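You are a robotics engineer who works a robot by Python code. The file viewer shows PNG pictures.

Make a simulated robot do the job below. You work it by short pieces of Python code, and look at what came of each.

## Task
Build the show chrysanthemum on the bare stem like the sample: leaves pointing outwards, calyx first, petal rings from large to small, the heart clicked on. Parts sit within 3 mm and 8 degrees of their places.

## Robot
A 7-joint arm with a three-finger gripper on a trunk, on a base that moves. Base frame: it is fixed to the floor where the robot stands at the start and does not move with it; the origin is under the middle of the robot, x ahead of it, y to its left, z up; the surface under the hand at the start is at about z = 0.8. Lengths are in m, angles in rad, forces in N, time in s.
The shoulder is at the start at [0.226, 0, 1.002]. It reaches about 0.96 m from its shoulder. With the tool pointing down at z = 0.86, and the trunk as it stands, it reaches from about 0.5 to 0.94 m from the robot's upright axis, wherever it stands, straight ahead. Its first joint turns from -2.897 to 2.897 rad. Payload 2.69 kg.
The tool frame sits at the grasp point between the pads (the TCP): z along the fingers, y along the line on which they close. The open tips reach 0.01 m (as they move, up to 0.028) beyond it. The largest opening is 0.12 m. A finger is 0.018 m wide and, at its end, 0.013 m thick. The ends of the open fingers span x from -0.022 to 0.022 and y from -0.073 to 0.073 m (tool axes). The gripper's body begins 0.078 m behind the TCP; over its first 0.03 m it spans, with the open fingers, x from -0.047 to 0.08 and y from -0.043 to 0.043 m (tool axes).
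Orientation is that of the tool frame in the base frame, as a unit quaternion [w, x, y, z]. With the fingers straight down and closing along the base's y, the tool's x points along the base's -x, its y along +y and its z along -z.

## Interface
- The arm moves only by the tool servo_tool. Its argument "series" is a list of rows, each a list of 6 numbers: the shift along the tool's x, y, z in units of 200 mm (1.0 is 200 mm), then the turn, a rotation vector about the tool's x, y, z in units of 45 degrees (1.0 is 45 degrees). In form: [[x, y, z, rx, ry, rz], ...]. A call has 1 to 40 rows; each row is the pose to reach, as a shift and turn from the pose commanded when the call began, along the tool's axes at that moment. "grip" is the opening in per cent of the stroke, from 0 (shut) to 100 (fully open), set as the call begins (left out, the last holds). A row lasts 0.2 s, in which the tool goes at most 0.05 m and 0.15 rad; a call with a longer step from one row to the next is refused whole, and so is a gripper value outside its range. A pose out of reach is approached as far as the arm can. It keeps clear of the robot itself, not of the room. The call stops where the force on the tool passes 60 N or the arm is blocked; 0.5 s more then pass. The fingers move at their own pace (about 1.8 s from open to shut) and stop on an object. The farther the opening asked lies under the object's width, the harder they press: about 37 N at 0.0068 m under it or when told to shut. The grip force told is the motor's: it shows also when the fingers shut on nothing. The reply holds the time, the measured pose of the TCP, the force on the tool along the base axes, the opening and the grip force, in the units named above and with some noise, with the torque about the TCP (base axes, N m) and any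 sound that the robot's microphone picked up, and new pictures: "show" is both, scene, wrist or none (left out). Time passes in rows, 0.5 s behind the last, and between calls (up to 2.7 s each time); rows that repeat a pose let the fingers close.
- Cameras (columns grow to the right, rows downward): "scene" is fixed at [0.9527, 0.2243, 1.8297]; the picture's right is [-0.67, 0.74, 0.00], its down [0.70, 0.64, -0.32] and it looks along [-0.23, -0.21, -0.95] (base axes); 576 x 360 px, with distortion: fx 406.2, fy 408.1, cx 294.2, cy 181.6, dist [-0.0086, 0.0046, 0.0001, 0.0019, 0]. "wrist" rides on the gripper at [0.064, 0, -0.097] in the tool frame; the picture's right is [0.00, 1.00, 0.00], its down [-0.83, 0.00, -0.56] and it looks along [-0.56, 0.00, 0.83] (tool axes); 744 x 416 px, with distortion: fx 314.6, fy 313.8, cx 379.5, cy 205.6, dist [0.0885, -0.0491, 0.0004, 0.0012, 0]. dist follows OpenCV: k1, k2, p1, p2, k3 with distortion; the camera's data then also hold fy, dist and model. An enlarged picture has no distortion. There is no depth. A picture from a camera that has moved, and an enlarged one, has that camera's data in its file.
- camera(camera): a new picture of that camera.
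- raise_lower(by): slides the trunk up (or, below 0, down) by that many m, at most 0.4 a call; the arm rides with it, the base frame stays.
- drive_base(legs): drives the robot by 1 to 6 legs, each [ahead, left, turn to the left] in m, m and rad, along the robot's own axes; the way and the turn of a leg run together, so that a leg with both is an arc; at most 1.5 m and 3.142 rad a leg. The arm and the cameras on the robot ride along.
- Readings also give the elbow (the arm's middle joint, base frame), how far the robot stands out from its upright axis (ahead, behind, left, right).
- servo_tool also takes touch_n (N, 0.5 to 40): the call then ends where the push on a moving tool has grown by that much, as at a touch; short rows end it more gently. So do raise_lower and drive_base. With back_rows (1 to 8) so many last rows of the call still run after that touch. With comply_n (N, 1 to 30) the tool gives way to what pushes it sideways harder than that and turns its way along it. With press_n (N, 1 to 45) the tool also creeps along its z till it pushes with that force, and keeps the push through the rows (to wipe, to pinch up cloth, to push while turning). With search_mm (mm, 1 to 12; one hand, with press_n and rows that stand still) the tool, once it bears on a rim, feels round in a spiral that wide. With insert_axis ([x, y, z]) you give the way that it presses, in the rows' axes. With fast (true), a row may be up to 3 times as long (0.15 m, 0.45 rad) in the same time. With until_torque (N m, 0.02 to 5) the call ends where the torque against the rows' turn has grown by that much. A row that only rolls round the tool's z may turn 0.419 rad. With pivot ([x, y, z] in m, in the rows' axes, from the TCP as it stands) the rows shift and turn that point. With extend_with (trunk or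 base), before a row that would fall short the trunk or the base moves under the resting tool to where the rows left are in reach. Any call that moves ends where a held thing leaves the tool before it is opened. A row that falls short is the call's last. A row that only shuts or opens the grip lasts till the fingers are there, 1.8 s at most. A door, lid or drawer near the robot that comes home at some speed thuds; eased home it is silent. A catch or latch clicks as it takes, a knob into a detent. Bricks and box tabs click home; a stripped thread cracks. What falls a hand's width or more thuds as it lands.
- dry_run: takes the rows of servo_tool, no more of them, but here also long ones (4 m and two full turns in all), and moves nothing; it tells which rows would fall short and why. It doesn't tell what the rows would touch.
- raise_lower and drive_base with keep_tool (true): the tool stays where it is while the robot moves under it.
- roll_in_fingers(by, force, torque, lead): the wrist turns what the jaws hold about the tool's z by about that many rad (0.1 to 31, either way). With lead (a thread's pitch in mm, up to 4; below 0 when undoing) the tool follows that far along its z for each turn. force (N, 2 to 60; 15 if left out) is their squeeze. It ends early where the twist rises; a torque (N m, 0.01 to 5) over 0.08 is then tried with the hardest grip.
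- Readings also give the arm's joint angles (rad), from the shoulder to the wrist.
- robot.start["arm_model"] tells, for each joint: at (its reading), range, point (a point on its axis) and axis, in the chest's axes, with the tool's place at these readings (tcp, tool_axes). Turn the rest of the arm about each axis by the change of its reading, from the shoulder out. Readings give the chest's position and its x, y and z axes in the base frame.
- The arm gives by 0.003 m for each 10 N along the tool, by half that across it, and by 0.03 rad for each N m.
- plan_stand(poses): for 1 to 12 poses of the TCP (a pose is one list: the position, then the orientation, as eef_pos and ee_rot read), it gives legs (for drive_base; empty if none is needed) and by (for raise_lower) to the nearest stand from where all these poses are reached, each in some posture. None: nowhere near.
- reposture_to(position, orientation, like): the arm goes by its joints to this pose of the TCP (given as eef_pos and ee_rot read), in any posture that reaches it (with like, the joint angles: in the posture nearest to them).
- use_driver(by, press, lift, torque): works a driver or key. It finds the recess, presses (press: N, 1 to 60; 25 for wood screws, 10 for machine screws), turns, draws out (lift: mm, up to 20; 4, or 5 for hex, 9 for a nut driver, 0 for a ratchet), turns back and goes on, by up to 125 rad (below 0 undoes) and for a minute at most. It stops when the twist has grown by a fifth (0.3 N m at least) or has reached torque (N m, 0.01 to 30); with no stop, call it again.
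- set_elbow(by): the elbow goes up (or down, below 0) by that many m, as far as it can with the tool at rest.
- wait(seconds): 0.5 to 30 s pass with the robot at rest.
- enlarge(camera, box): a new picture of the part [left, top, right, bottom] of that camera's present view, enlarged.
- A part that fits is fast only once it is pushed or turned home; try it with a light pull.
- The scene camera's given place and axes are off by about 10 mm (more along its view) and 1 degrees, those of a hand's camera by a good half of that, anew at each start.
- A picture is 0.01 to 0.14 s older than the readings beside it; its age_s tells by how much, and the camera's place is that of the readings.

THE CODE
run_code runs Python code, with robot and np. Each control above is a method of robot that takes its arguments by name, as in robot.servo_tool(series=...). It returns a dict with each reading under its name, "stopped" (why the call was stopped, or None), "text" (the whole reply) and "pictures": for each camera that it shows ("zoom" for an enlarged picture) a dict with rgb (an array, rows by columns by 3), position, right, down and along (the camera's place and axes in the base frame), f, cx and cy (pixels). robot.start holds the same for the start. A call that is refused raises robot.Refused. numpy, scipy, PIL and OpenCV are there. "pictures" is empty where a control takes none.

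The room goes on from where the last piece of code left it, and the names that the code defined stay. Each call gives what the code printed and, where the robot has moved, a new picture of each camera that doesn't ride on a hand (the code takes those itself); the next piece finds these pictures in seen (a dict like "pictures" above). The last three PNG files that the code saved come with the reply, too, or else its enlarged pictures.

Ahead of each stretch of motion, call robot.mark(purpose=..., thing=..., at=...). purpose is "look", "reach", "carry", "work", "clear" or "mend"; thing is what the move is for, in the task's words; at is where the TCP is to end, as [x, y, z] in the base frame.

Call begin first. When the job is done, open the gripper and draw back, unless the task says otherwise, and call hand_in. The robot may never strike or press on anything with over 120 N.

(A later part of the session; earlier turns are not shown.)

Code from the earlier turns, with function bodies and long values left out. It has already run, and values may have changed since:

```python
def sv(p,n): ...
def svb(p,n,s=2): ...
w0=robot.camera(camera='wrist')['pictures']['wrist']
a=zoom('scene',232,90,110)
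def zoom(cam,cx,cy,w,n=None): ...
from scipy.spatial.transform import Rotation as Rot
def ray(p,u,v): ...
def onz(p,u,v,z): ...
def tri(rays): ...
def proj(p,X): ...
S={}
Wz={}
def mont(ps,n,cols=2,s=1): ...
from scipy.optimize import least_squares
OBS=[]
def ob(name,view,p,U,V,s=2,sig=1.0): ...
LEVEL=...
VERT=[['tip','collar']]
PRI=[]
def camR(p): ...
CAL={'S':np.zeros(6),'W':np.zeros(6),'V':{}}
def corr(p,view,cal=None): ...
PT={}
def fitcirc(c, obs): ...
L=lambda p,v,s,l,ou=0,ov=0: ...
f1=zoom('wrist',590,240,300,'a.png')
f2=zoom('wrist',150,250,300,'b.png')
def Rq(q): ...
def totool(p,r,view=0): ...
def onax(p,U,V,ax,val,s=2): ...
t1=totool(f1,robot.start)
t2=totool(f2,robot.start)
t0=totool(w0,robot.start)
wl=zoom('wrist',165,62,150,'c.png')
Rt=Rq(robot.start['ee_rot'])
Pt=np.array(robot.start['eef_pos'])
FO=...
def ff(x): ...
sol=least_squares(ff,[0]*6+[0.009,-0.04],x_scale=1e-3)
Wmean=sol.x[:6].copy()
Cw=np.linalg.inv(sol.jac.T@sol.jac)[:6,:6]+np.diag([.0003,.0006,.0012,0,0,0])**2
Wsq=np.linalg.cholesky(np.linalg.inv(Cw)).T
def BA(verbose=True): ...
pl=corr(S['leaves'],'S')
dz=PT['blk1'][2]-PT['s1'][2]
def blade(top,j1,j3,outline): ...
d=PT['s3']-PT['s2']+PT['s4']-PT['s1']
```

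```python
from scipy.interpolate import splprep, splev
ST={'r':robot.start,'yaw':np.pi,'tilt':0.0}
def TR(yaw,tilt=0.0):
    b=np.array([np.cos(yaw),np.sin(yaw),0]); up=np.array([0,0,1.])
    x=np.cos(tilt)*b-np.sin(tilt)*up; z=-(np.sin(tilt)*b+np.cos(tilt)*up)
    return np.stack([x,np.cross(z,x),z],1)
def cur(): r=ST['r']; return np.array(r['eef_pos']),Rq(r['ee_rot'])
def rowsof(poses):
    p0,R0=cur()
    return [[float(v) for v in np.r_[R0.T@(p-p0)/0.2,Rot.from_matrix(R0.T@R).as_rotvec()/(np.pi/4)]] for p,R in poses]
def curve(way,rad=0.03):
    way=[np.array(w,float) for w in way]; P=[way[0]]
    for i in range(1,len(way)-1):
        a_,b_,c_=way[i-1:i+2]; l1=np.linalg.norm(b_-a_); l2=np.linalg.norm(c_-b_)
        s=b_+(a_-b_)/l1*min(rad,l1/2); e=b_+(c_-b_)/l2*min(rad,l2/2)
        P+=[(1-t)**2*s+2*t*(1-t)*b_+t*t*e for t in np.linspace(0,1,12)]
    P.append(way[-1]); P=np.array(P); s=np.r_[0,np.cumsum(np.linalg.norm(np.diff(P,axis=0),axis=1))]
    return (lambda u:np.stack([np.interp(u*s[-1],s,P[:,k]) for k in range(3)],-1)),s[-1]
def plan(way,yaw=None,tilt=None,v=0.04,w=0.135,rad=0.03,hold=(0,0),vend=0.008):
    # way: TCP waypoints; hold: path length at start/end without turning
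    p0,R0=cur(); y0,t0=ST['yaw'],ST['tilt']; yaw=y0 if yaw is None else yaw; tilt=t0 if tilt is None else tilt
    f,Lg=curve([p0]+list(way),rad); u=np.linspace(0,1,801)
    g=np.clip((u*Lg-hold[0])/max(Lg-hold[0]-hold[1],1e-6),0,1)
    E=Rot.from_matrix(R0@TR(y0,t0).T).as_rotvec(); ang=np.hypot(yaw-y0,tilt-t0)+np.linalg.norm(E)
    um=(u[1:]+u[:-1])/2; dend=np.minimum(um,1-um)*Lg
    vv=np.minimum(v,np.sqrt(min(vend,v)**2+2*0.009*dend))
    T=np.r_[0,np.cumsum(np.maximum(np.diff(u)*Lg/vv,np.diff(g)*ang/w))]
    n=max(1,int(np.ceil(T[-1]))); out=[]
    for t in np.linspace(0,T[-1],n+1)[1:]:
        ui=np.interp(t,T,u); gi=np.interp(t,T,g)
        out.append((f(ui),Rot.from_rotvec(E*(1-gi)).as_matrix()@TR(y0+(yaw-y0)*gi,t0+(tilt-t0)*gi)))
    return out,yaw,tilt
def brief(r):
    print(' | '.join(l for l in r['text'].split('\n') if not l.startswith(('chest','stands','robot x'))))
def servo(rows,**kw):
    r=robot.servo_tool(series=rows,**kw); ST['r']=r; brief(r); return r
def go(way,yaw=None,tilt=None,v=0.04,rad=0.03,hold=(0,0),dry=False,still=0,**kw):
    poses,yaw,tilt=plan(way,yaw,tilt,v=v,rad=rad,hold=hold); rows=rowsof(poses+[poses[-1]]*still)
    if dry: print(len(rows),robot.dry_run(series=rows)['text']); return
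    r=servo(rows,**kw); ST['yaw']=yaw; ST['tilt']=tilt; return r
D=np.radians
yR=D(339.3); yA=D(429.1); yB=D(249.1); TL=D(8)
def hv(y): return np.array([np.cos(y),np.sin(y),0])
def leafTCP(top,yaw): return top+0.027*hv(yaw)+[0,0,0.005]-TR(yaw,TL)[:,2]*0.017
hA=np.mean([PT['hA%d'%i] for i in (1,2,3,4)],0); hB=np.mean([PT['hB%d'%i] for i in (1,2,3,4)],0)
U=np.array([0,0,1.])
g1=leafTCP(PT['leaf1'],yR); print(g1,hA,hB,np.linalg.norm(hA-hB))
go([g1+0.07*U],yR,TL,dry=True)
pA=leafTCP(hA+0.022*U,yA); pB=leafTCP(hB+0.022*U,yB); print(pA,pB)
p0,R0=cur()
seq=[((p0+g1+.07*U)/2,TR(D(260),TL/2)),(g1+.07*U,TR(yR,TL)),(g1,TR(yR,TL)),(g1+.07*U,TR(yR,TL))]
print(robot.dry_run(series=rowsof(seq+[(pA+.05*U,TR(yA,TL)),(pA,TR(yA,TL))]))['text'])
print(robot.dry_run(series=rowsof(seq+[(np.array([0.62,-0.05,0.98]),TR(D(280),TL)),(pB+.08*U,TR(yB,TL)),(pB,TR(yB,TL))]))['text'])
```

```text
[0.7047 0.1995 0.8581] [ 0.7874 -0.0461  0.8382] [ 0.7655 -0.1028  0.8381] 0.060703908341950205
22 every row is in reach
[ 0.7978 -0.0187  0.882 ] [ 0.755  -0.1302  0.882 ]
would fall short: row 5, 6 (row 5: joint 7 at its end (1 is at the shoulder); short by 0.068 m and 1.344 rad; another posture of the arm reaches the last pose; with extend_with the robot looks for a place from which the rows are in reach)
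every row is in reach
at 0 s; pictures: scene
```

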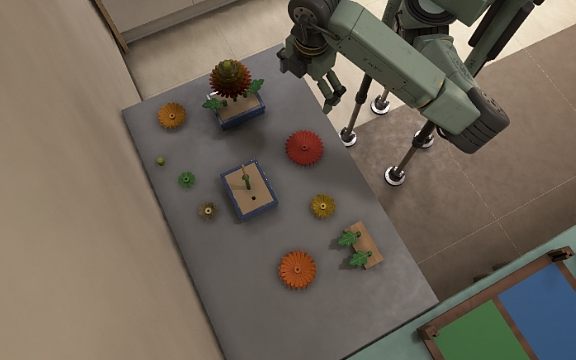

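```python
AM=robot.start['arm_model']; q0=np.array(AM['at']); RNG=np.array(AM['range']); CH=np.array(robot.start['chest position'])
def FK(q,ch=CH):
    R=np.eye(3); t=np.zeros(3); pts=[]
    for i in range(7):
        p=np.array(AM['point'][i]); ax=np.array(AM['axis'][i]); ax/=np.linalg.norm(ax)
        pts.append(R@p+t+ch)
        Ri=Rot.from_rotvec(ax*(q[i]-q0[i])).as_matrix(); t=R@(p-Ri@p)+t; R=R@Ri
    return R@np.array(AM['tcp'])+t+ch, R@np.array(AM['tool_axes']).T, np.array(pts)
def IKs(p,R,n=40,seed=0):
    rg=np.random.default_rng(seed); out=[]
    for i in range(n):
        qi=rg.uniform(RNG[:,0],RNG[:,1])
        def f(q):
            P,Rr,_=FK(q); return np.r_[P-p,0.2*Rot.from_matrix(Rr@R.T).as_rotvec(),1e-4*(q-qi)]
        s=least_squares(f,qi,bounds=(RNG[:,0],RNG[:,1]),max_nfev=60)
        if np.linalg.norm(s.fun[:6])<1e-3: out.append(s.x)
    return out
def sweep(p,R,qi):
    for ez in [1.25,1.2,1.15,1.1,1.05,1.0]:
        def f(q):
            P,Rr,pts=FK(q); return np.r_[P-p,0.2*Rot.from_matrix(Rr@R.T).as_rotvec(),0.02*(pts[3,2]-ez)]
        s=least_squares(f,qi); print(s.x.round(2),FK(s.x)[2][3].round(3),round(np.linalg.norm(s.fun[:6]),4))
qi=q0.copy(); qi[6]=-2
print('rack'); sweep(g1,TR(yR,TL),qi)
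qi[6]=-4; print('A'); sweep(pA,TR(yA,TL),qi)
qi[6]=-1; print('B'); sweep(pB,TR(yB,TL),qi)
for k in ['tip','pale','heart','calyx','amber','orange','red']:
    print(k, robot.dry_run(series=rowsof([(PT[k]+(0.05 if k=='tip' else 0.02)*U,TR(np.pi))]))['text'])
```

```text
rack
[-0.89  2.4   2.37  1.61  0.63  1.17  0.28] [0.41  0.187 1.25 ] 0.0
[-1.08  2.19  2.    1.61  0.93  1.34  0.1 ] [0.396 0.249 1.2  ] 0.0
[-1.15  2.02  1.78  1.61  1.12  1.5  -0.  ] [0.392 0.284 1.15 ] 0.0
[-1.17  1.85  1.61  1.61  1.28  1.66 -0.06] [0.393 0.305 1.1  ] 0.0
[-1.17  1.69  1.46  1.61  1.43  1.81 -0.09] [0.399 0.313 1.05 ] 0.0
[-1.14  1.54  1.31  1.61  1.58  1.97 -0.11] [0.408 0.312 1.   ] 0.0
A
[-0.34  2.41  2.65  1.41  0.21  1.12 -1.35] [0.479 0.071 1.25 ] 0.0
[-0.63  2.2   2.09  1.41  0.68  1.25 -1.64] [0.487 0.152 1.2  ] 0.0
[-0.72  2.02  1.81  1.41  0.95  1.4  -1.78] [0.496 0.189 1.15 ] 0.0
[-0.74  1.85  1.6   1.41  1.16  1.54 -1.87] [0.505 0.207 1.1  ] 0.0
[-0.73  1.69  1.41  1.41  1.34  1.7  -1.92] [0.515 0.211 1.05 ] 0.0
[-0.69  1.53  1.22  1.41  1.53  1.86 -1.94] [0.525 0.203 1.   ] 0.0
B
[-0.31  2.39  2.25  1.6   0.78  1.17  1.13] [0.484 0.052 1.25 ] 0.0
[-0.46  2.19  1.92  1.6   1.05  1.35  0.98] [0.51  0.103 1.2  ] 0.0
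[-0.51  2.01  1.71  1.6   1.24  1.52  0.9 ] [0.529 0.129 1.15 ] 0.0
[-0.52  1.84  1.55  1.6   1.4   1.68  0.86] [0.544 0.141 1.1  ] 0.0
[-0.5   1.69  1.4   1.6   1.55  1.83  0.85] [0.555 0.141 1.05 ] 0.0
[-0.47  1.53  1.24  1.6   1.71  1.99  0.86] [0.563 0.131 1.   ] 0.0
tip every row is in reach
pale every row is in reach
heart every row is in reach
calyx every row is in reach
amber every row is in reach
orange every row is in reach
red every row is in reach
at 0 s; pictures: scene
```

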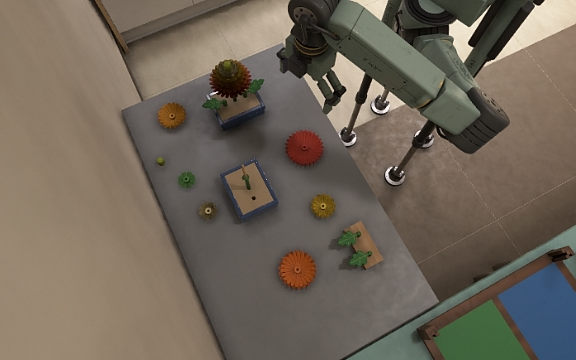

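```python
robot.mark(purpose='reach',thing='first leaf',at=g1.tolist())
r=go([g1+0.065*U],yR,TL,grip=35,show='wrist')
v1=r['pictures']['wrist']; r1=r; svb(v1,'a.png')
z1=zoom('wrist',365,190,300,'b.png')
z1s=zoom('scene',345,235,130,'c.png')
```

```text
time_s: 4.9 | eef_pos: [0.7052, 0.198, 0.9221] | ee_rot: [-0.009, 0.982, -0.178, -0.067] | contact_force: [0.0, 0.3, 0.2] | moment: [0.01, -0.04, 0.02] | finger_gap: 0.0413 | gripper_force: 0.1 | joint angles: [-1.166, 1.977, 1.587, 1.546, 1.155, 1.703, -0.016] | elbow: [0.3901, 0.2878, 1.1431] | joints allow a turn about the tool's z of: [2.967, -2.967] | trunk travel left (down, up): [-0.579, 0.035]
at 5 s; pictures: scene, a.png, b.png, c.png
```

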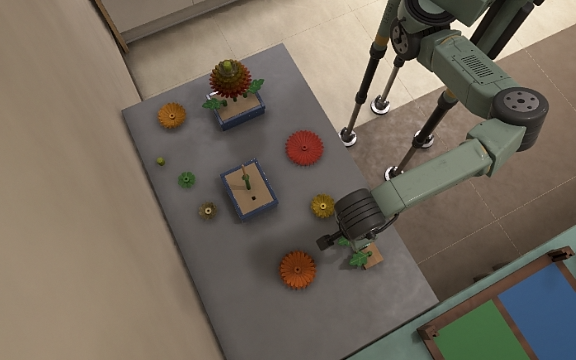

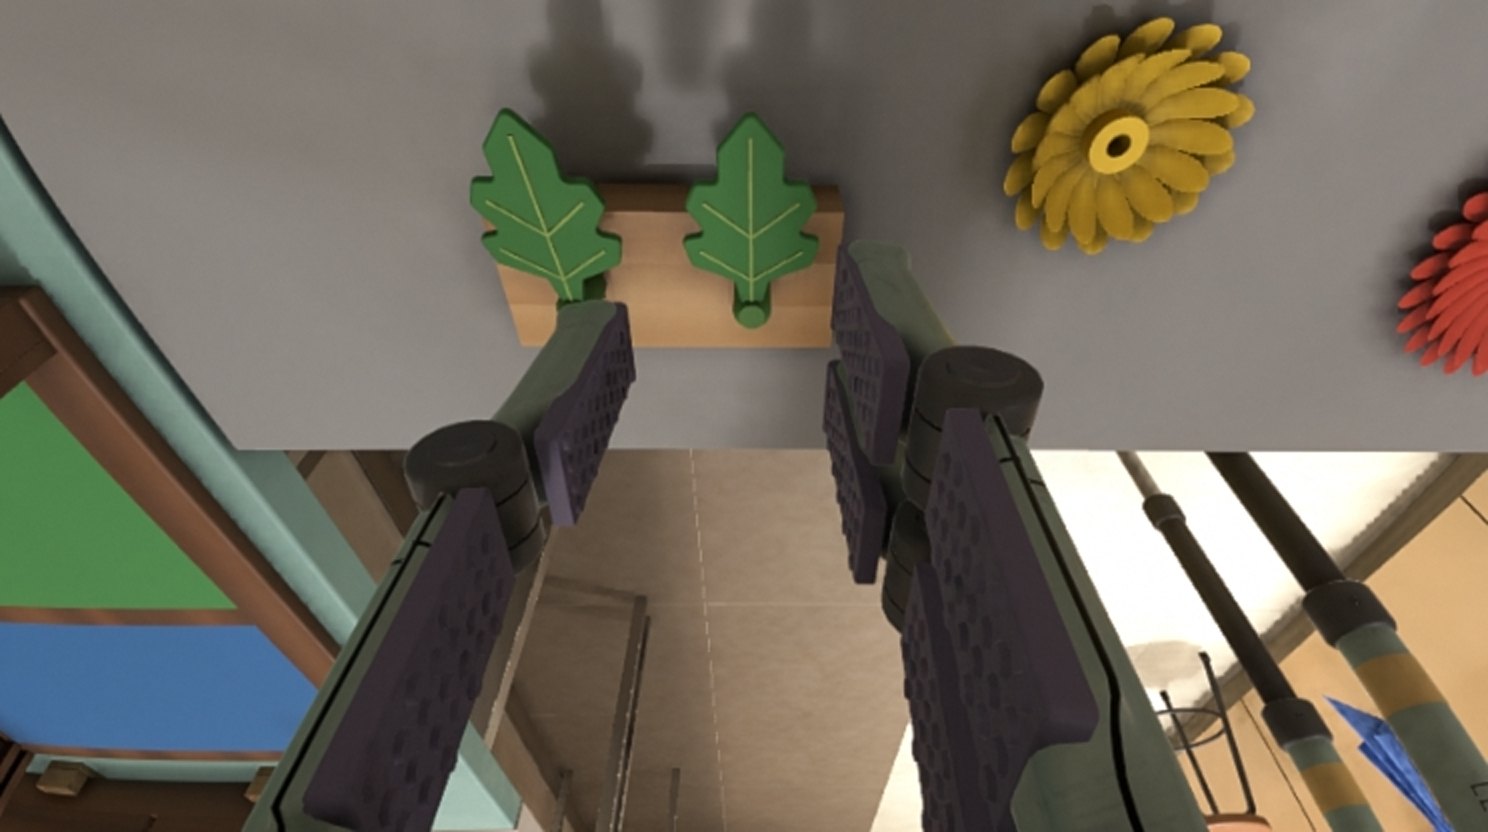

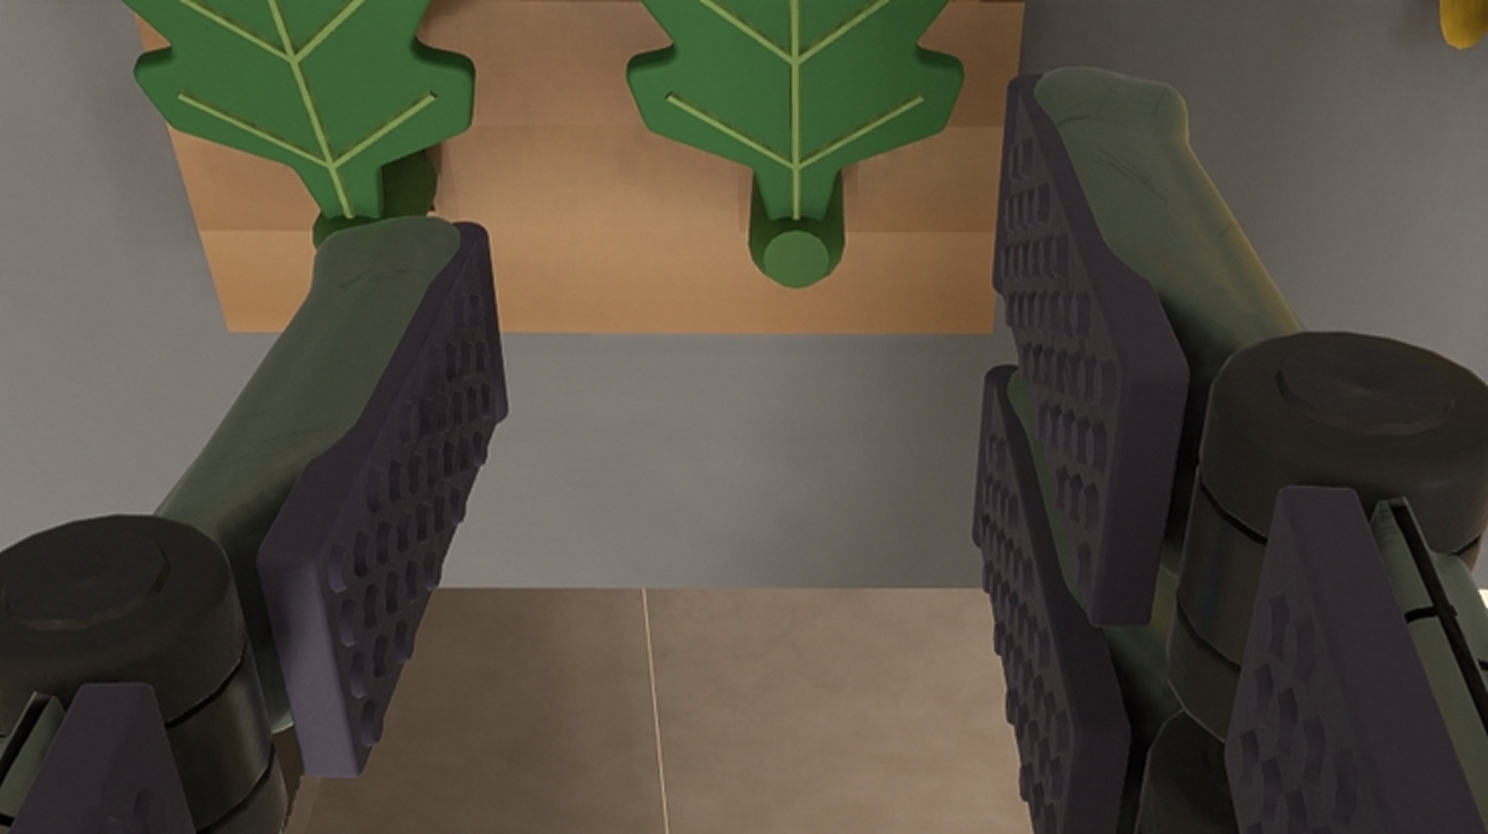

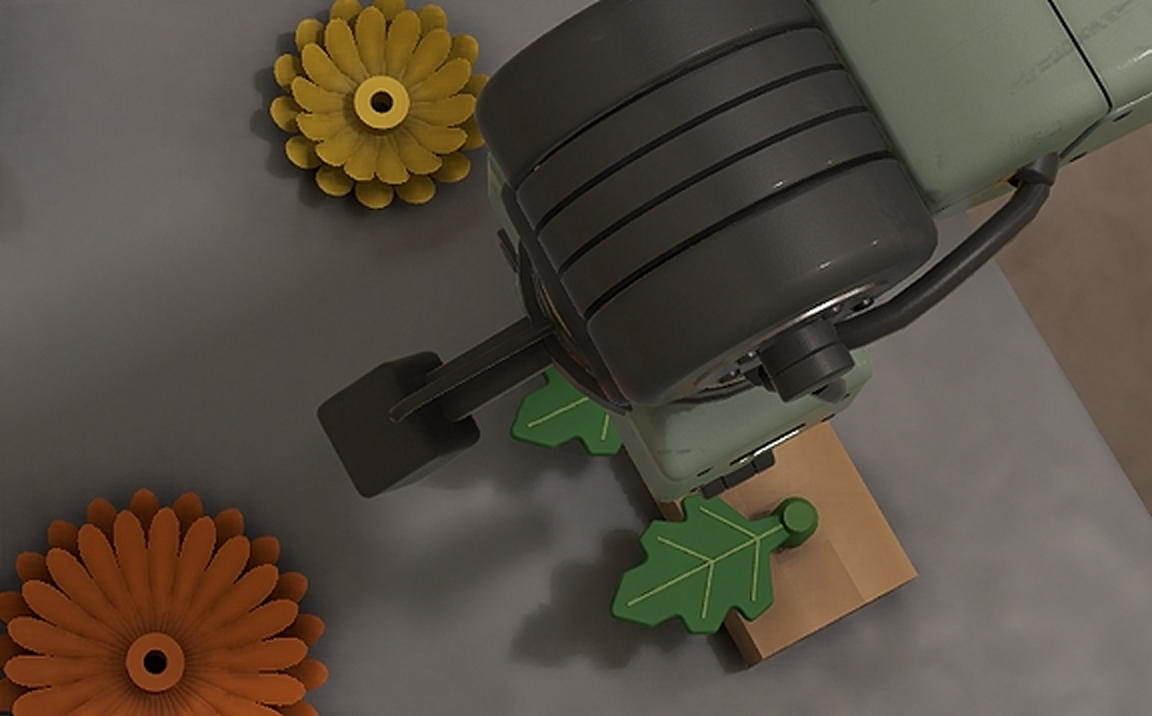

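```python
z1a=zoom('wrist',330,110,240,'a.png'); z1b=zoom('wrist',560,72,124); z1c=zoom('wrist',120,222,124); sc=zoom('scene',436,300,96)
mont([z1b,z1c,sc],'b.png')
```

```text
b.png cell 744 417
at 5 s; pictures: a.png, b.png
```

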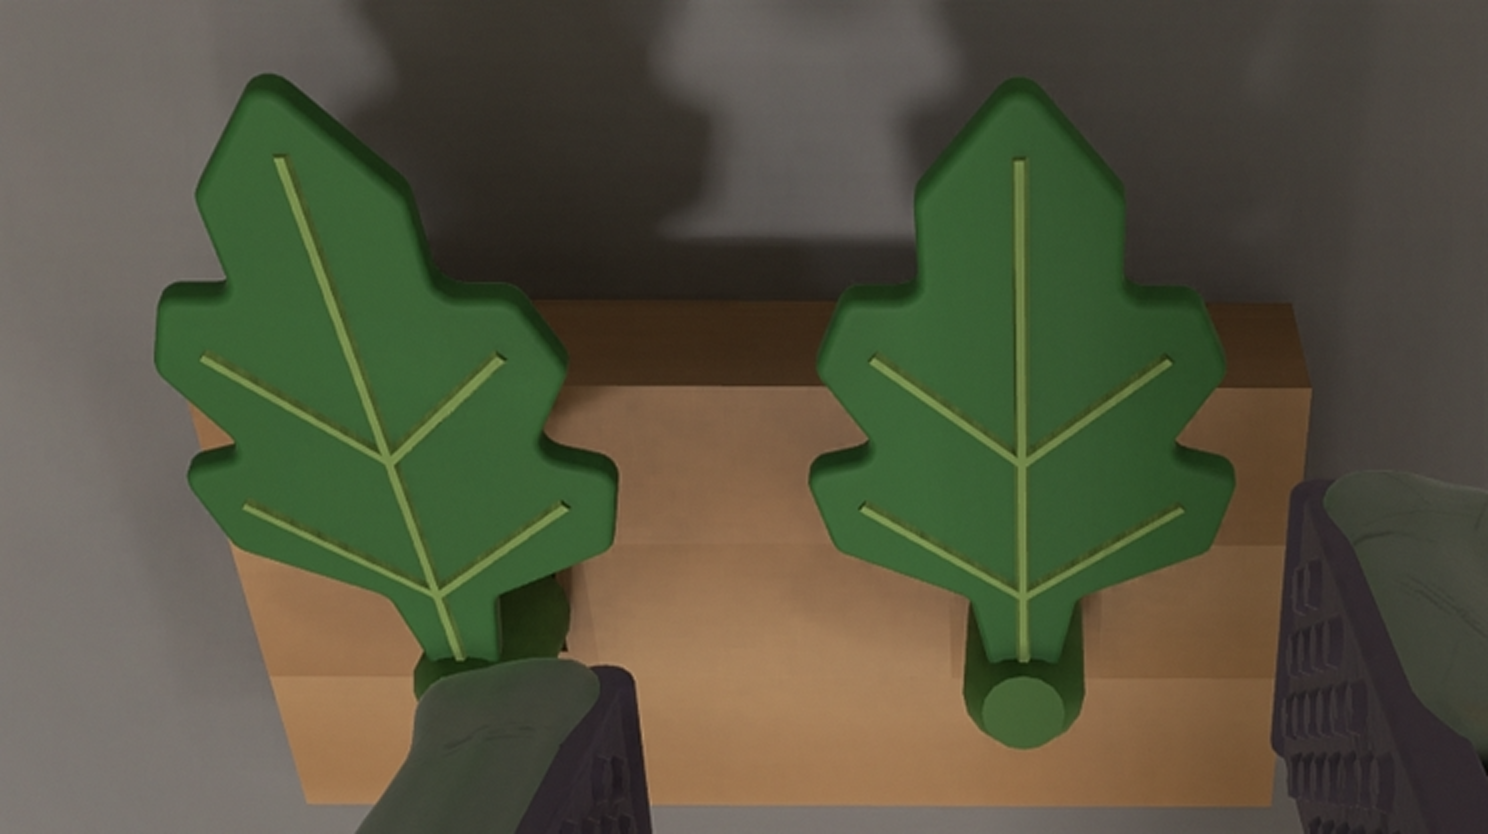

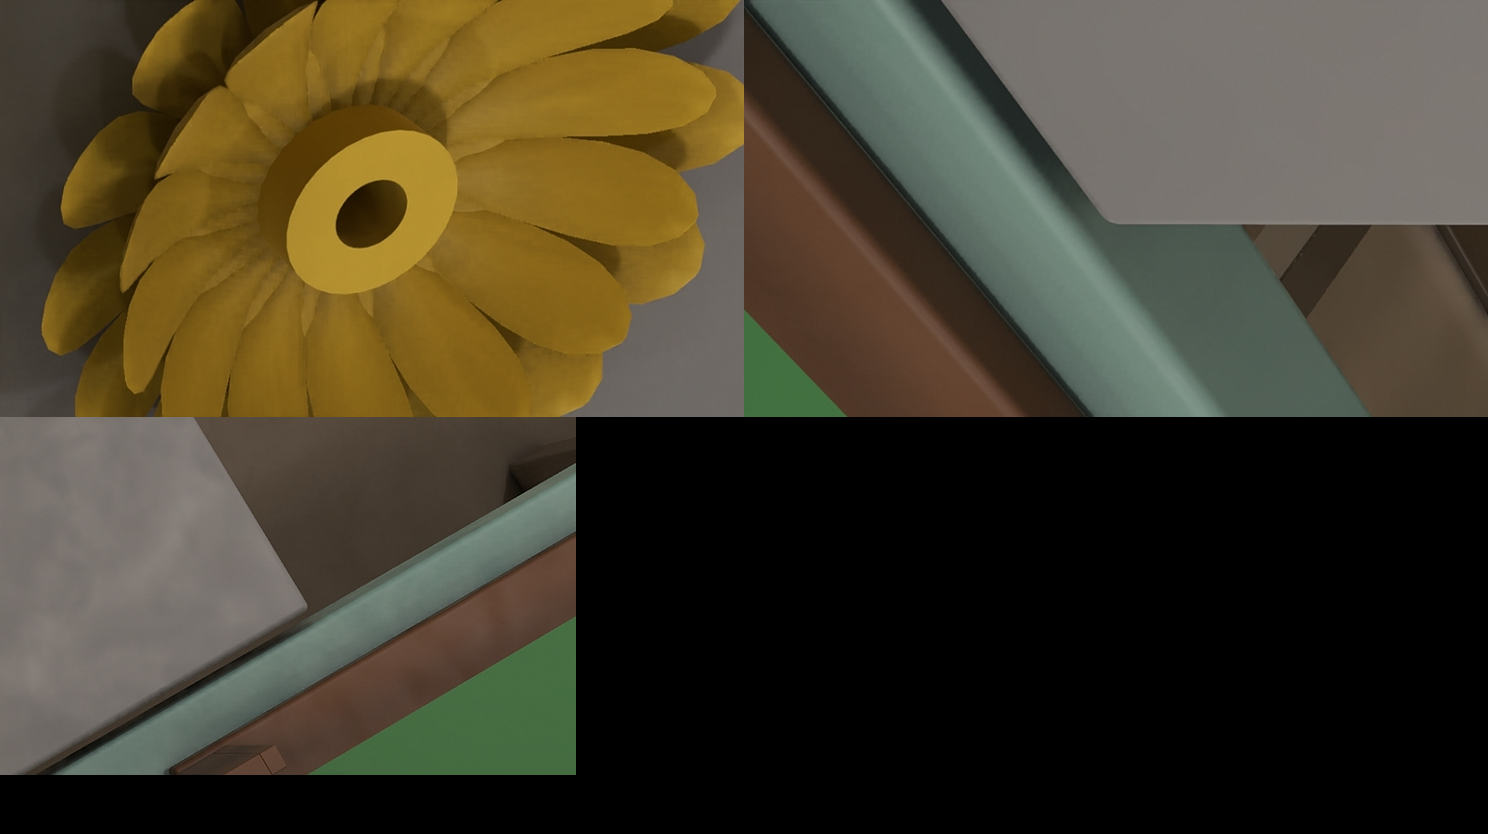

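```python
for n,uv in {'leaf1':(1023.5,712),'blk1':(1271,807),'blk2':(307,803),'blk3':(1311,388),'blk3b':(1292,304),'l1j1':(1023,598),'l1j2':(1022,465),'l1j3':(1020,160),'l2j1':(438,597),'l2j2':(390,463),'l2j3':(279,158)}.items(): ob(n,1,z1a,*uv,sig=1.2)
for n,uv in {'blk3':(609,243),'l1j1':(797,352),'l1j2':(704,397),'l1j3':(534,479),'l2j1':(1000,707),'l2j2':(907,753),'l2j3':(737,842)}.items(): ob(n,'S',S['leaves'],*uv,3)
ob('yellow',1,z1b,371.5,214,1,2)
LEVEL[2].append('blk3'); LEVEL+= [['blk1b','blk3b'],['l1j1','l2j1']]; VERT.append(['blk3','blk3b'])
BA(['red','orange','yellow','pale','calyx','amber','heart','sheart','tip','collar','s1','blk1','blk1b','blk3b','leaf1','leaf2','l1j1','l1j2','l1j3','l2j1','l2j2','l2j3'])
def intool(X,r=None):
    r=r or ST['r']; return Rq(r['ee_rot']).T@(X-np.array(r['eef_pos']))
tz=totool(z1,r1,1); print('cam',tz['position'])
for uv,x in [((489,232),.0085),((507,412),-.0085),((327,560),.0085),((360,774),-.0085),((1008,85),.0215),((994,285),.0045),((1122,375),.0215),((1095,623),.0045),((985,378),-.0045),((974,540),-.0215)]:
    print(uv,onax(tz,*uv,0,x)*1e3)
for k in ['leaf1','l1j1','l1j2','l1j3','l2j2']: print(k,intool(PT[k])*1e3)
pc=corr(z1a,1)
for uv in [(809,480),(1235,482),(618,478),(817,368),(1226,368)]:
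    zz=PT['l1j2'][2]-0.002+(0.004 if uv[1]<400 else 0); X=onax(pc,*uv,2,zz); print(uv,intool(X)*1e3,(X-PT['leaf1'])@hv(yR))
```

```text
S [-0.0063 -0.0054  0.0139  0.0139  0.0216 -0.0014] 
W [ 0.0065 -0.0012  0.0054  0.0029 -0.0015 -0.0051] +- [0.0005 0.0006 0.0009 0.002  0.0022 0.0019] cost 15.7
amber [ 0.7588 -0.3879  0.8098] sd mm [1.5 1.5 1.2] [('S', 0.0)]
blk1 [0.6394 0.1885 0.82  ] sd mm [0.5 0.5 1.2] [('S', 0.4), (0, 0.4), (1, 0.2)]
blk1b [0.6393 0.1885 0.7993] sd mm [0.5 0.6 1.3] [(0, 0.2)]
blk3b [0.6861 0.1711 0.7993] sd mm [0.5 0.5 1.3] [(1, 0.1)]
calyx [ 0.8592 -0.2225  0.8097] sd mm [1.1 1.1 1.2] [('S', 0.4), (0, 0.3)]
collar [ 0.7723 -0.0743  0.9226] sd mm [0.8 0.7 1.2] [('S', 0.3), (0, 0.3)]
heart [ 0.8705 -0.3099  0.817 ] sd mm [1.6 1.7 2. ] [('S', 0.4), (0, 0.4)]
l1j1 [0.6869 0.2005 0.8437] sd mm [0.7 0.6 1.4] [(1, 0.2), ('S', 0.5)]
l1j2 [0.7014 0.1951 0.8488] sd mm [0.9 0.6 2. ] [(1, 0.1), ('S', 0.2)]
l1j3 [0.7271 0.1854 0.8565] sd mm [1.  0.6 3. ] [(1, 0.0), ('S', 0.1)]
l2j1 [0.7055 0.2507 0.8437] sd mm [0.7 0.8 1.4] [(1, 0.2), ('S', 0.5)]
l2j2 [0.7199 0.2453 0.8481] sd mm [0.7 0.8 1.5] [(1, 0.0), ('S', 0.0)]
l2j3 [0.7457 0.2358 0.8559] sd mm [0.7 0.8 1.5] [(1, 0.0), ('S', 0.1)]
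leaf1 [0.6743 0.2054 0.8421] sd mm [0.6 0.6 1.1] [('S', 0.2), (0, 1.5), (1, 0.8)]
leaf2 [0.6935 0.2557 0.842 ] sd mm [0.7 0.7 1.2] [('S', 1.0), (0, 0.4)]
orange [0.8363 0.1496 0.8098] sd mm [0.8 0.8 1.2] [('S', 0.5), (0, 0.6)]
pale [ 0.8797 -0.1178  0.8097] sd mm [1.  1.  1.2] [('S', 0.2), (0, 0.1)]
red [ 0.5813 -0.0538  0.8098] sd mm [0.5 0.5 1.2] [('S', 0.4), (0, 0.2)]
s1 [ 0.7129 -0.1118  0.8438] sd mm [0.7 0.7 1.2] [('S', 0.2), (0, 0.1)]
sheart [ 0.6166 -0.2768  1.0105] sd mm [1.3 1.9 1.9] [('S', 1.2), (0, 0.6)]
tip [ 0.7723 -0.0744  0.9973] sd mm [0.8 0.7 1.1] [('S', 0.1), (0, 0.5)]
yellow [0.6721 0.0912 0.8098] sd mm [0.4 0.4 1.2] [('S', 0.1), (0, 0.2), (1, 0.1)]
cam [ 0.0621  0.0063 -0.0913]
(489, 232) [  8.5    -20.7144  27.1391]
(507, 412) [ -8.5    -20.9853  26.9551]
(327, 560) [  8.5    -21.9768 -18.2787]
(360, 774) [ -8.5    -22.7632 -18.1503]
(1008, 85) [21.5    20.6497 25.9502]
(994, 285) [ 4.5    20.7568 26.1624]
(1122, 375) [ 21.5     22.2922 -19.0445]
(1095, 623) [  4.5     22.7069 -18.5608]
(985, 378) [-4.5    20.6268 26.5005]
(974, 540) [-21.5     20.7094  26.373 ]
leaf1 [-20.421    3.3935  83.5608]
l1j1 [-7.3416  3.5705 80.1534]
l1j2 [ 7.3971  3.6052 72.9987]
l1j3 [33.5549  3.6906 61.7118]
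l2j2 [  7.1072 -49.8855  73.3602]
(809, 480) [  5.246  -14.7372  75.1954] 0.02650405421932679
(1235, 482) [ 5.233  21.8523 75.4251] 0.026572608634978092
(618, 478) [  5.3531 -31.11    75.0788] 0.026575670993504177
(817, 368) [ 16.3392 -12.8227  69.6622] 0.03824730382572559
(1226, 368) [16.4933 20.0708 69.8462] 0.03847616899267692
at 5 s; pictures: none, as the robot has not moved
```

```python
def apex(k): 
    j1,j2=PT[k+'j1'],PT[k+'j2']; return j1+(j2-j1)*(26.5-13.4)/(28.9-13.4)-0.0015*U
g1=apex('l1')-TR(yR,TL)@np.array([0,-0.0003,0.018]); print(g1)
robot.mark(purpose='reach',thing='first leaf',at=g1.tolist())
r=go([g1+0.03*U,g1],yR,TL,v=0.02,touch_n=4,show='wrist')
print(intool(apex('l1'))*1e3)
svb(r['pictures']['wrist'],'a.png'); z2=zoom('wrist',365,160,400,'b.png'); r2=r
```

```text
[0.7014 0.1948 0.8643]
time_s: 7.7 | eef_pos: [0.7002, 0.1957, 0.8646] | ee_rot: [-0.014, 0.981, -0.181, -0.069] | contact_force: [-0.5, -0.3, -1.2] | moment: [0.0, -0.01, -0.01] | finger_gap: 0.0413 | gripper_force: 0.0 | joint angles: [-1.173, 1.915, 1.649, 1.625, 1.223, 1.62, -0.058] | elbow: [0.3898, 0.2984, 1.1212] | joints allow a turn about the tool's z of: [2.967, -2.967] | trunk travel left (down, up): [-0.579, 0.035]
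[ 1.5139  0.2024 18.0624]
at 8 s; pictures: scene, a.png, b.png
```

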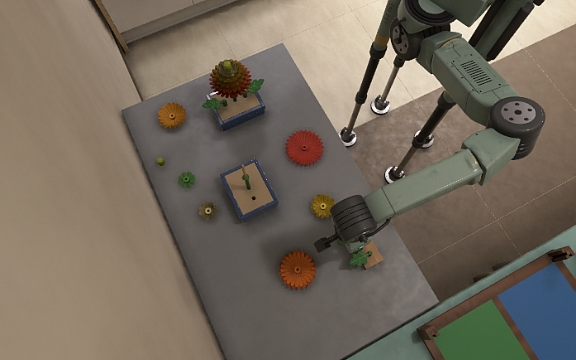

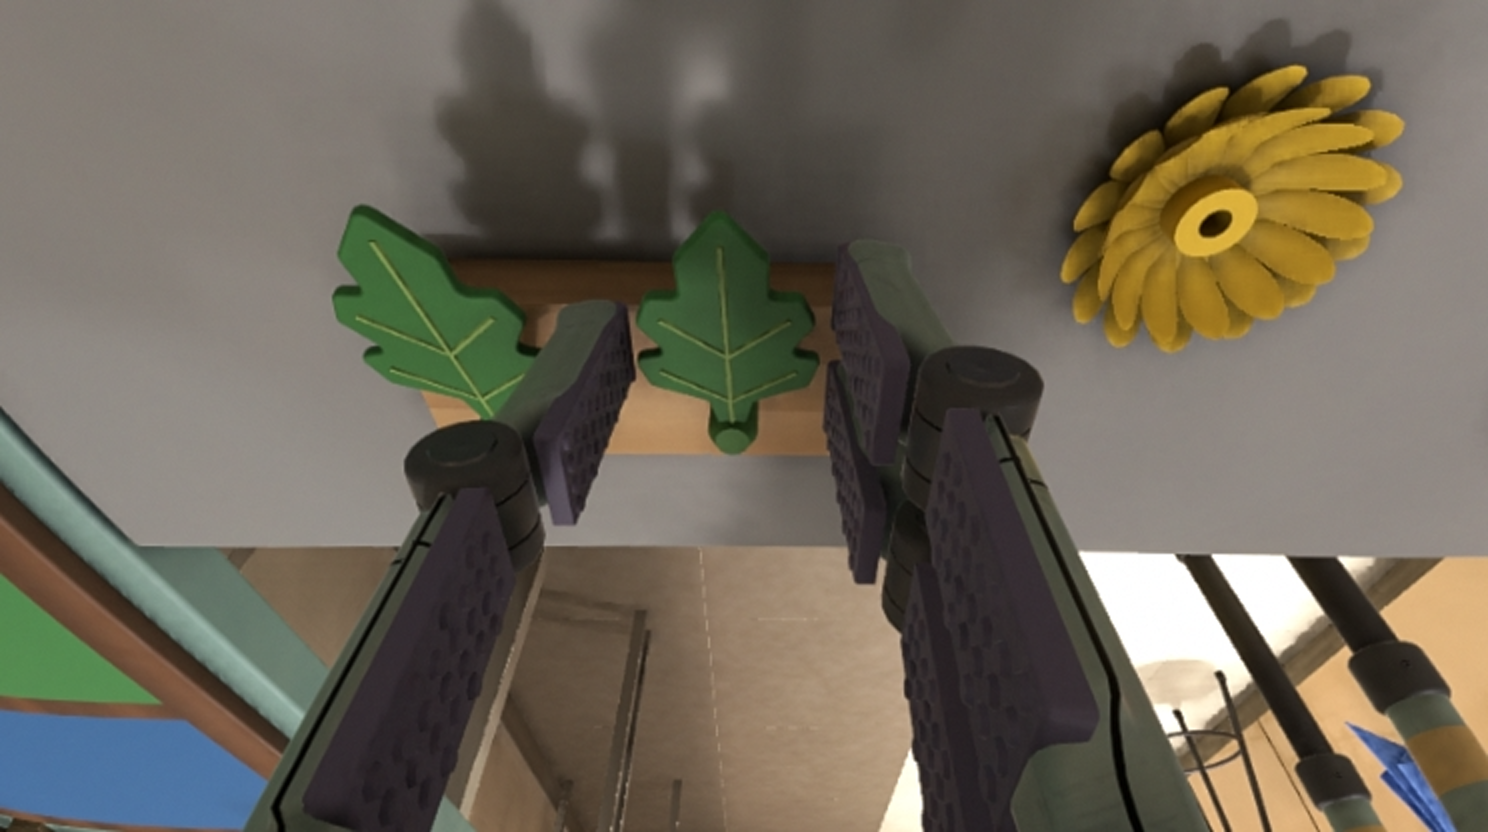

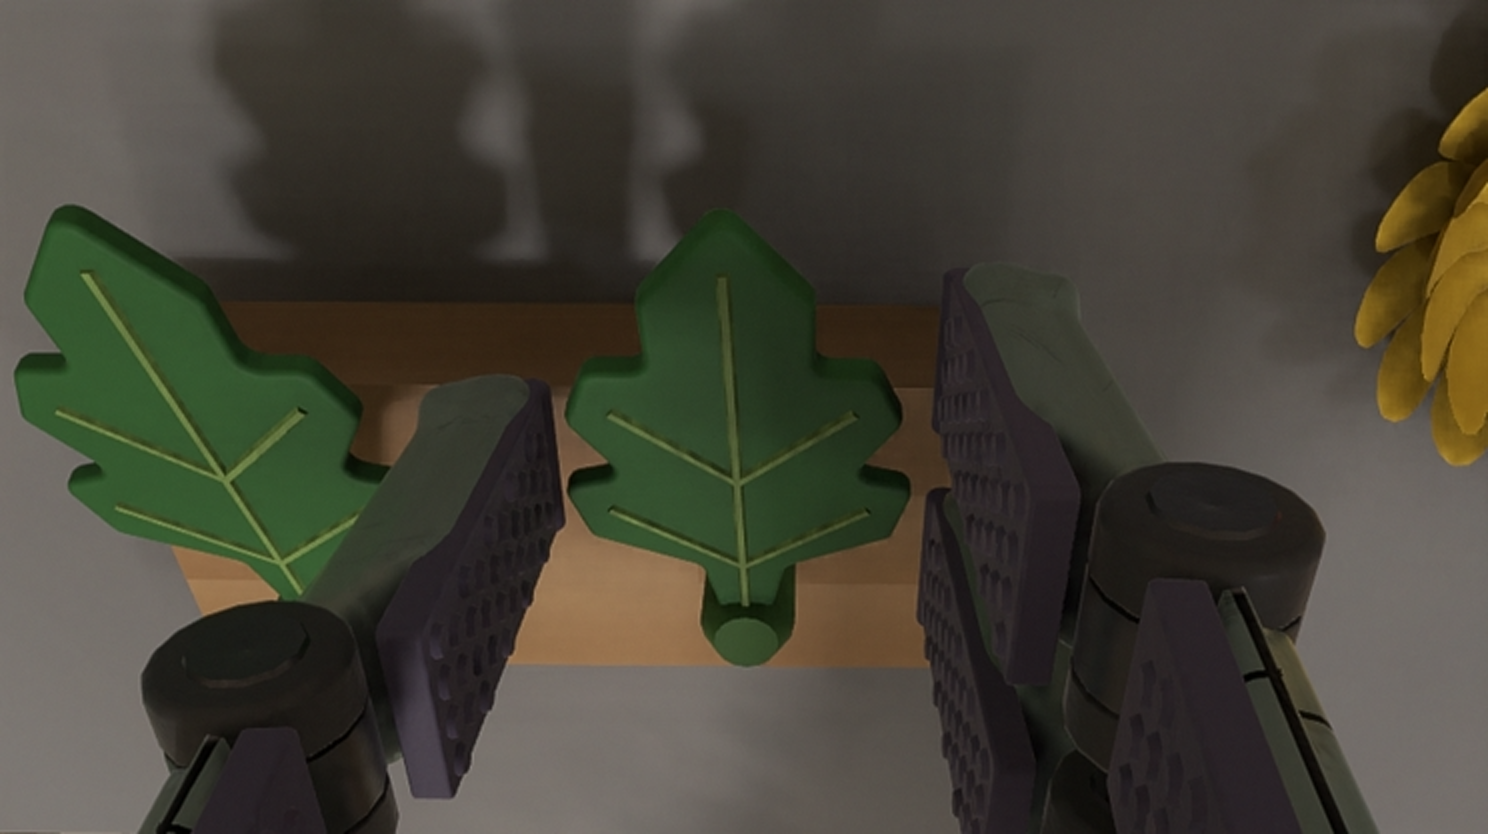

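```python
for n,uv in {'leaf1':(746.5,641),'l1j1':(743,567),'l1j2':(737,483),'l1j3':(722,279),'l2j1':(281,563),'l2j2':(226,481),'l2j3':(86,273)}.items(): ob(n,2,z2,*uv,sig=1)
ob('yellow',2,r2['pictures']['wrist'],1215.5,223,2,0.7)
BA(['leaf1','l1j1','l1j2','l1j3','yellow','tip'])
for k in ['leaf1','l1j1','l1j2','l1j3']: print(k,intool(PT[k])*1e3)
r=servo([[0]*6],grip=25,show='wrist'); r3=r
z3=zoom('wrist',365,160,400,'b.png')
```

```text
S [-0.006  -0.0051  0.0128  0.014   0.0209 -0.0009] 
W [ 0.0065 -0.0012  0.0055  0.0034 -0.0024 -0.005 ] +- [0.0005 0.0006 0.0009 0.002  0.0022 0.0019] cost 18.9
l1j1 [0.6871 0.2006 0.8427] sd mm [0.6 0.5 1.1] [(1, 0.1), ('S', 0.5), (2, 0.2)]
l1j2 [0.7014 0.1953 0.847 ] sd mm [0.7 0.5 1.3] [(1, 0.4), ('S', 0.5), (2, 0.3)]
l1j3 [0.7276 0.1853 0.8562] sd mm [0.6 0.5 1.4] [(1, 0.2), ('S', 0.3), (2, 0.1)]
leaf1 [0.6747 0.2054 0.8413] sd mm [0.5 0.5 1. ] [('S', 0.4), (0, 1.6), (1, 0.7), (2, 0.4)]
tip [ 0.7726 -0.0748  0.997 ] sd mm [0.8 0.6 1.1] [('S', 0.2), (0, 0.4)]
yellow [0.6725 0.0911 0.809 ] sd mm [0.4 0.4 1.1] [('S', 0.1), (0, 0.2), (1, 0.1), (2, 0.1)]
leaf1 [-23.7519   0.108   26.8722]
l1j1 [-10.7844   0.1239  23.6974]
l1j2 [ 3.747   0.0248 17.2567]
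l1j3 [30.2243 -0.1052  4.2389]
time_s: 9.0 | eef_pos: [0.7001, 0.1958, 0.8644] | ee_rot: [-0.014, 0.981, -0.181, -0.069] | contact_force: [-0.7, -0.7, -0.1] | mean force: [0.13, -0.05, 0.03] | moment: [-0.01, 0.0, -0.02] | finger_gap: 0.0365 | gripper_force: 21.9 | joint angles: [-1.173, 1.915, 1.649, 1.625, 1.223, 1.618, -0.058] | elbow: [0.3898, 0.2984, 1.1212] | joints allow a turn about the tool's z of: [2.967, -2.967] | trunk travel left (down, up): [-0.579, 0.035]
at 9 s; pictures: scene, b.png
```

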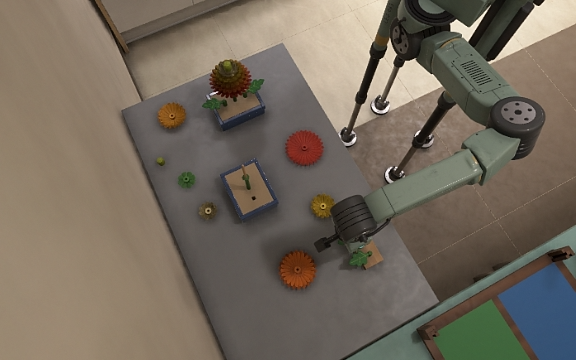

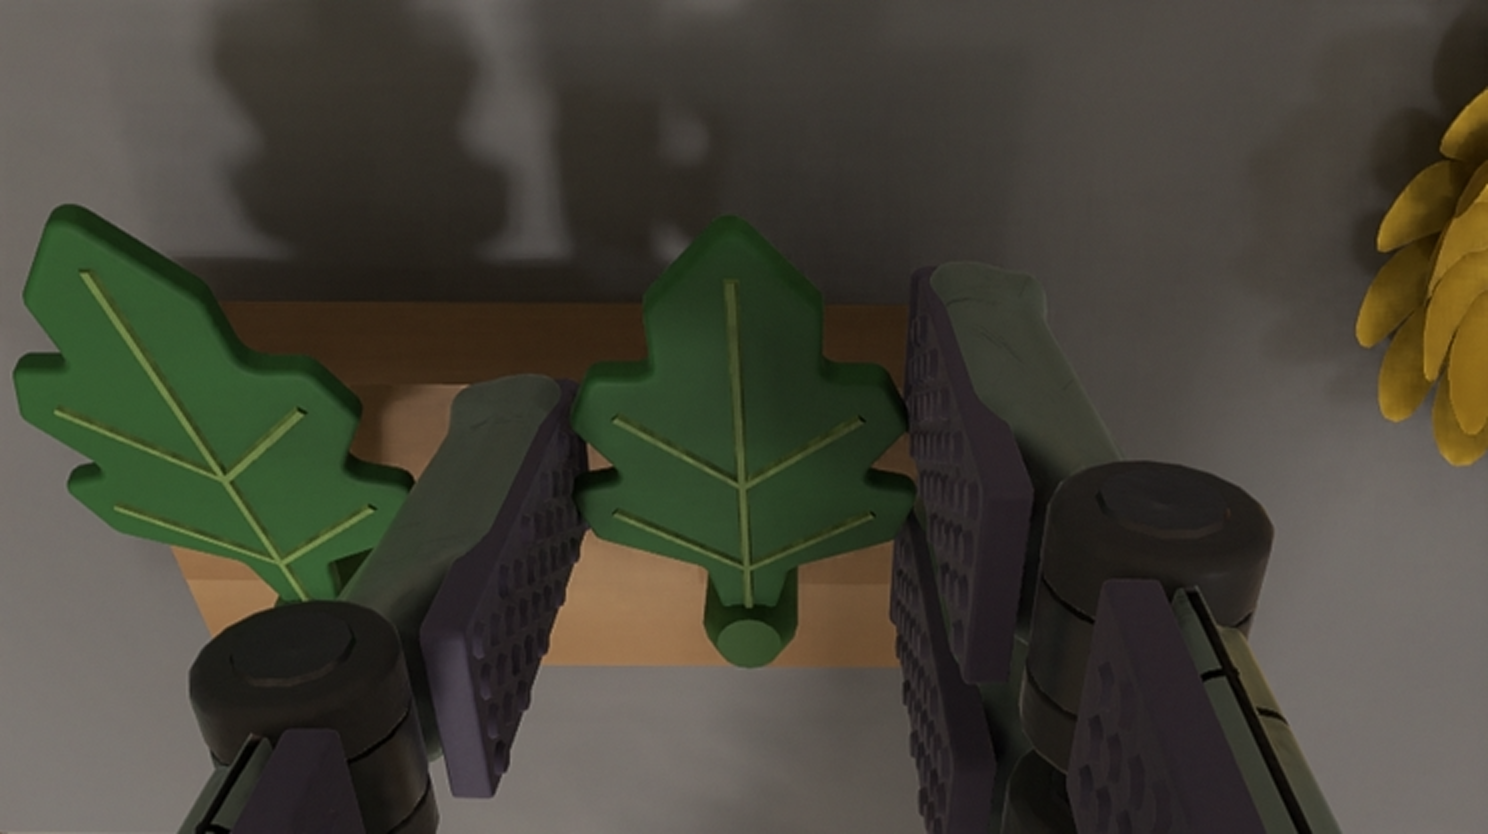

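```python
Pg,Rg=cur()
hA=np.mean([PT['hA%d'%i] for i in (1,2,3,4)],0)
robot.mark(purpose='carry',thing='first leaf',at=(hA+0.0272*hv(yA)+(Pg[2]-PT['blk1'][2])*U).tolist())
r=servo(rowsof([(Pg+h*U,Rg) for h in (0.003,0.008,0.015,0.025,0.04,0.055)]),show='wrist'); r4=r
z4=zoom('wrist',365,160,400,'b.png'); z4s=zoom('scene',345,235,130,'c.png')
```

```text
time_s: 11.0 | eef_pos: [0.7005, 0.1954, 0.9198] | ee_rot: [-0.013, 0.981, -0.181, -0.068] | contact_force: [0.1, 0.2, -0.5] | moment: [-0.02, 0.01, 0.0] | finger_gap: 0.0365 | gripper_force: 22.8 | joint angles: [-1.173, 1.981, 1.585, 1.573, 1.159, 1.698, -0.03] | elbow: [0.3839, 0.2902, 1.1439] | joints allow a turn about the tool's z of: [2.967, -2.967] | trunk travel left (down, up): [-0.579, 0.035]
at 11 s; pictures: scene, b.png, c.png
```

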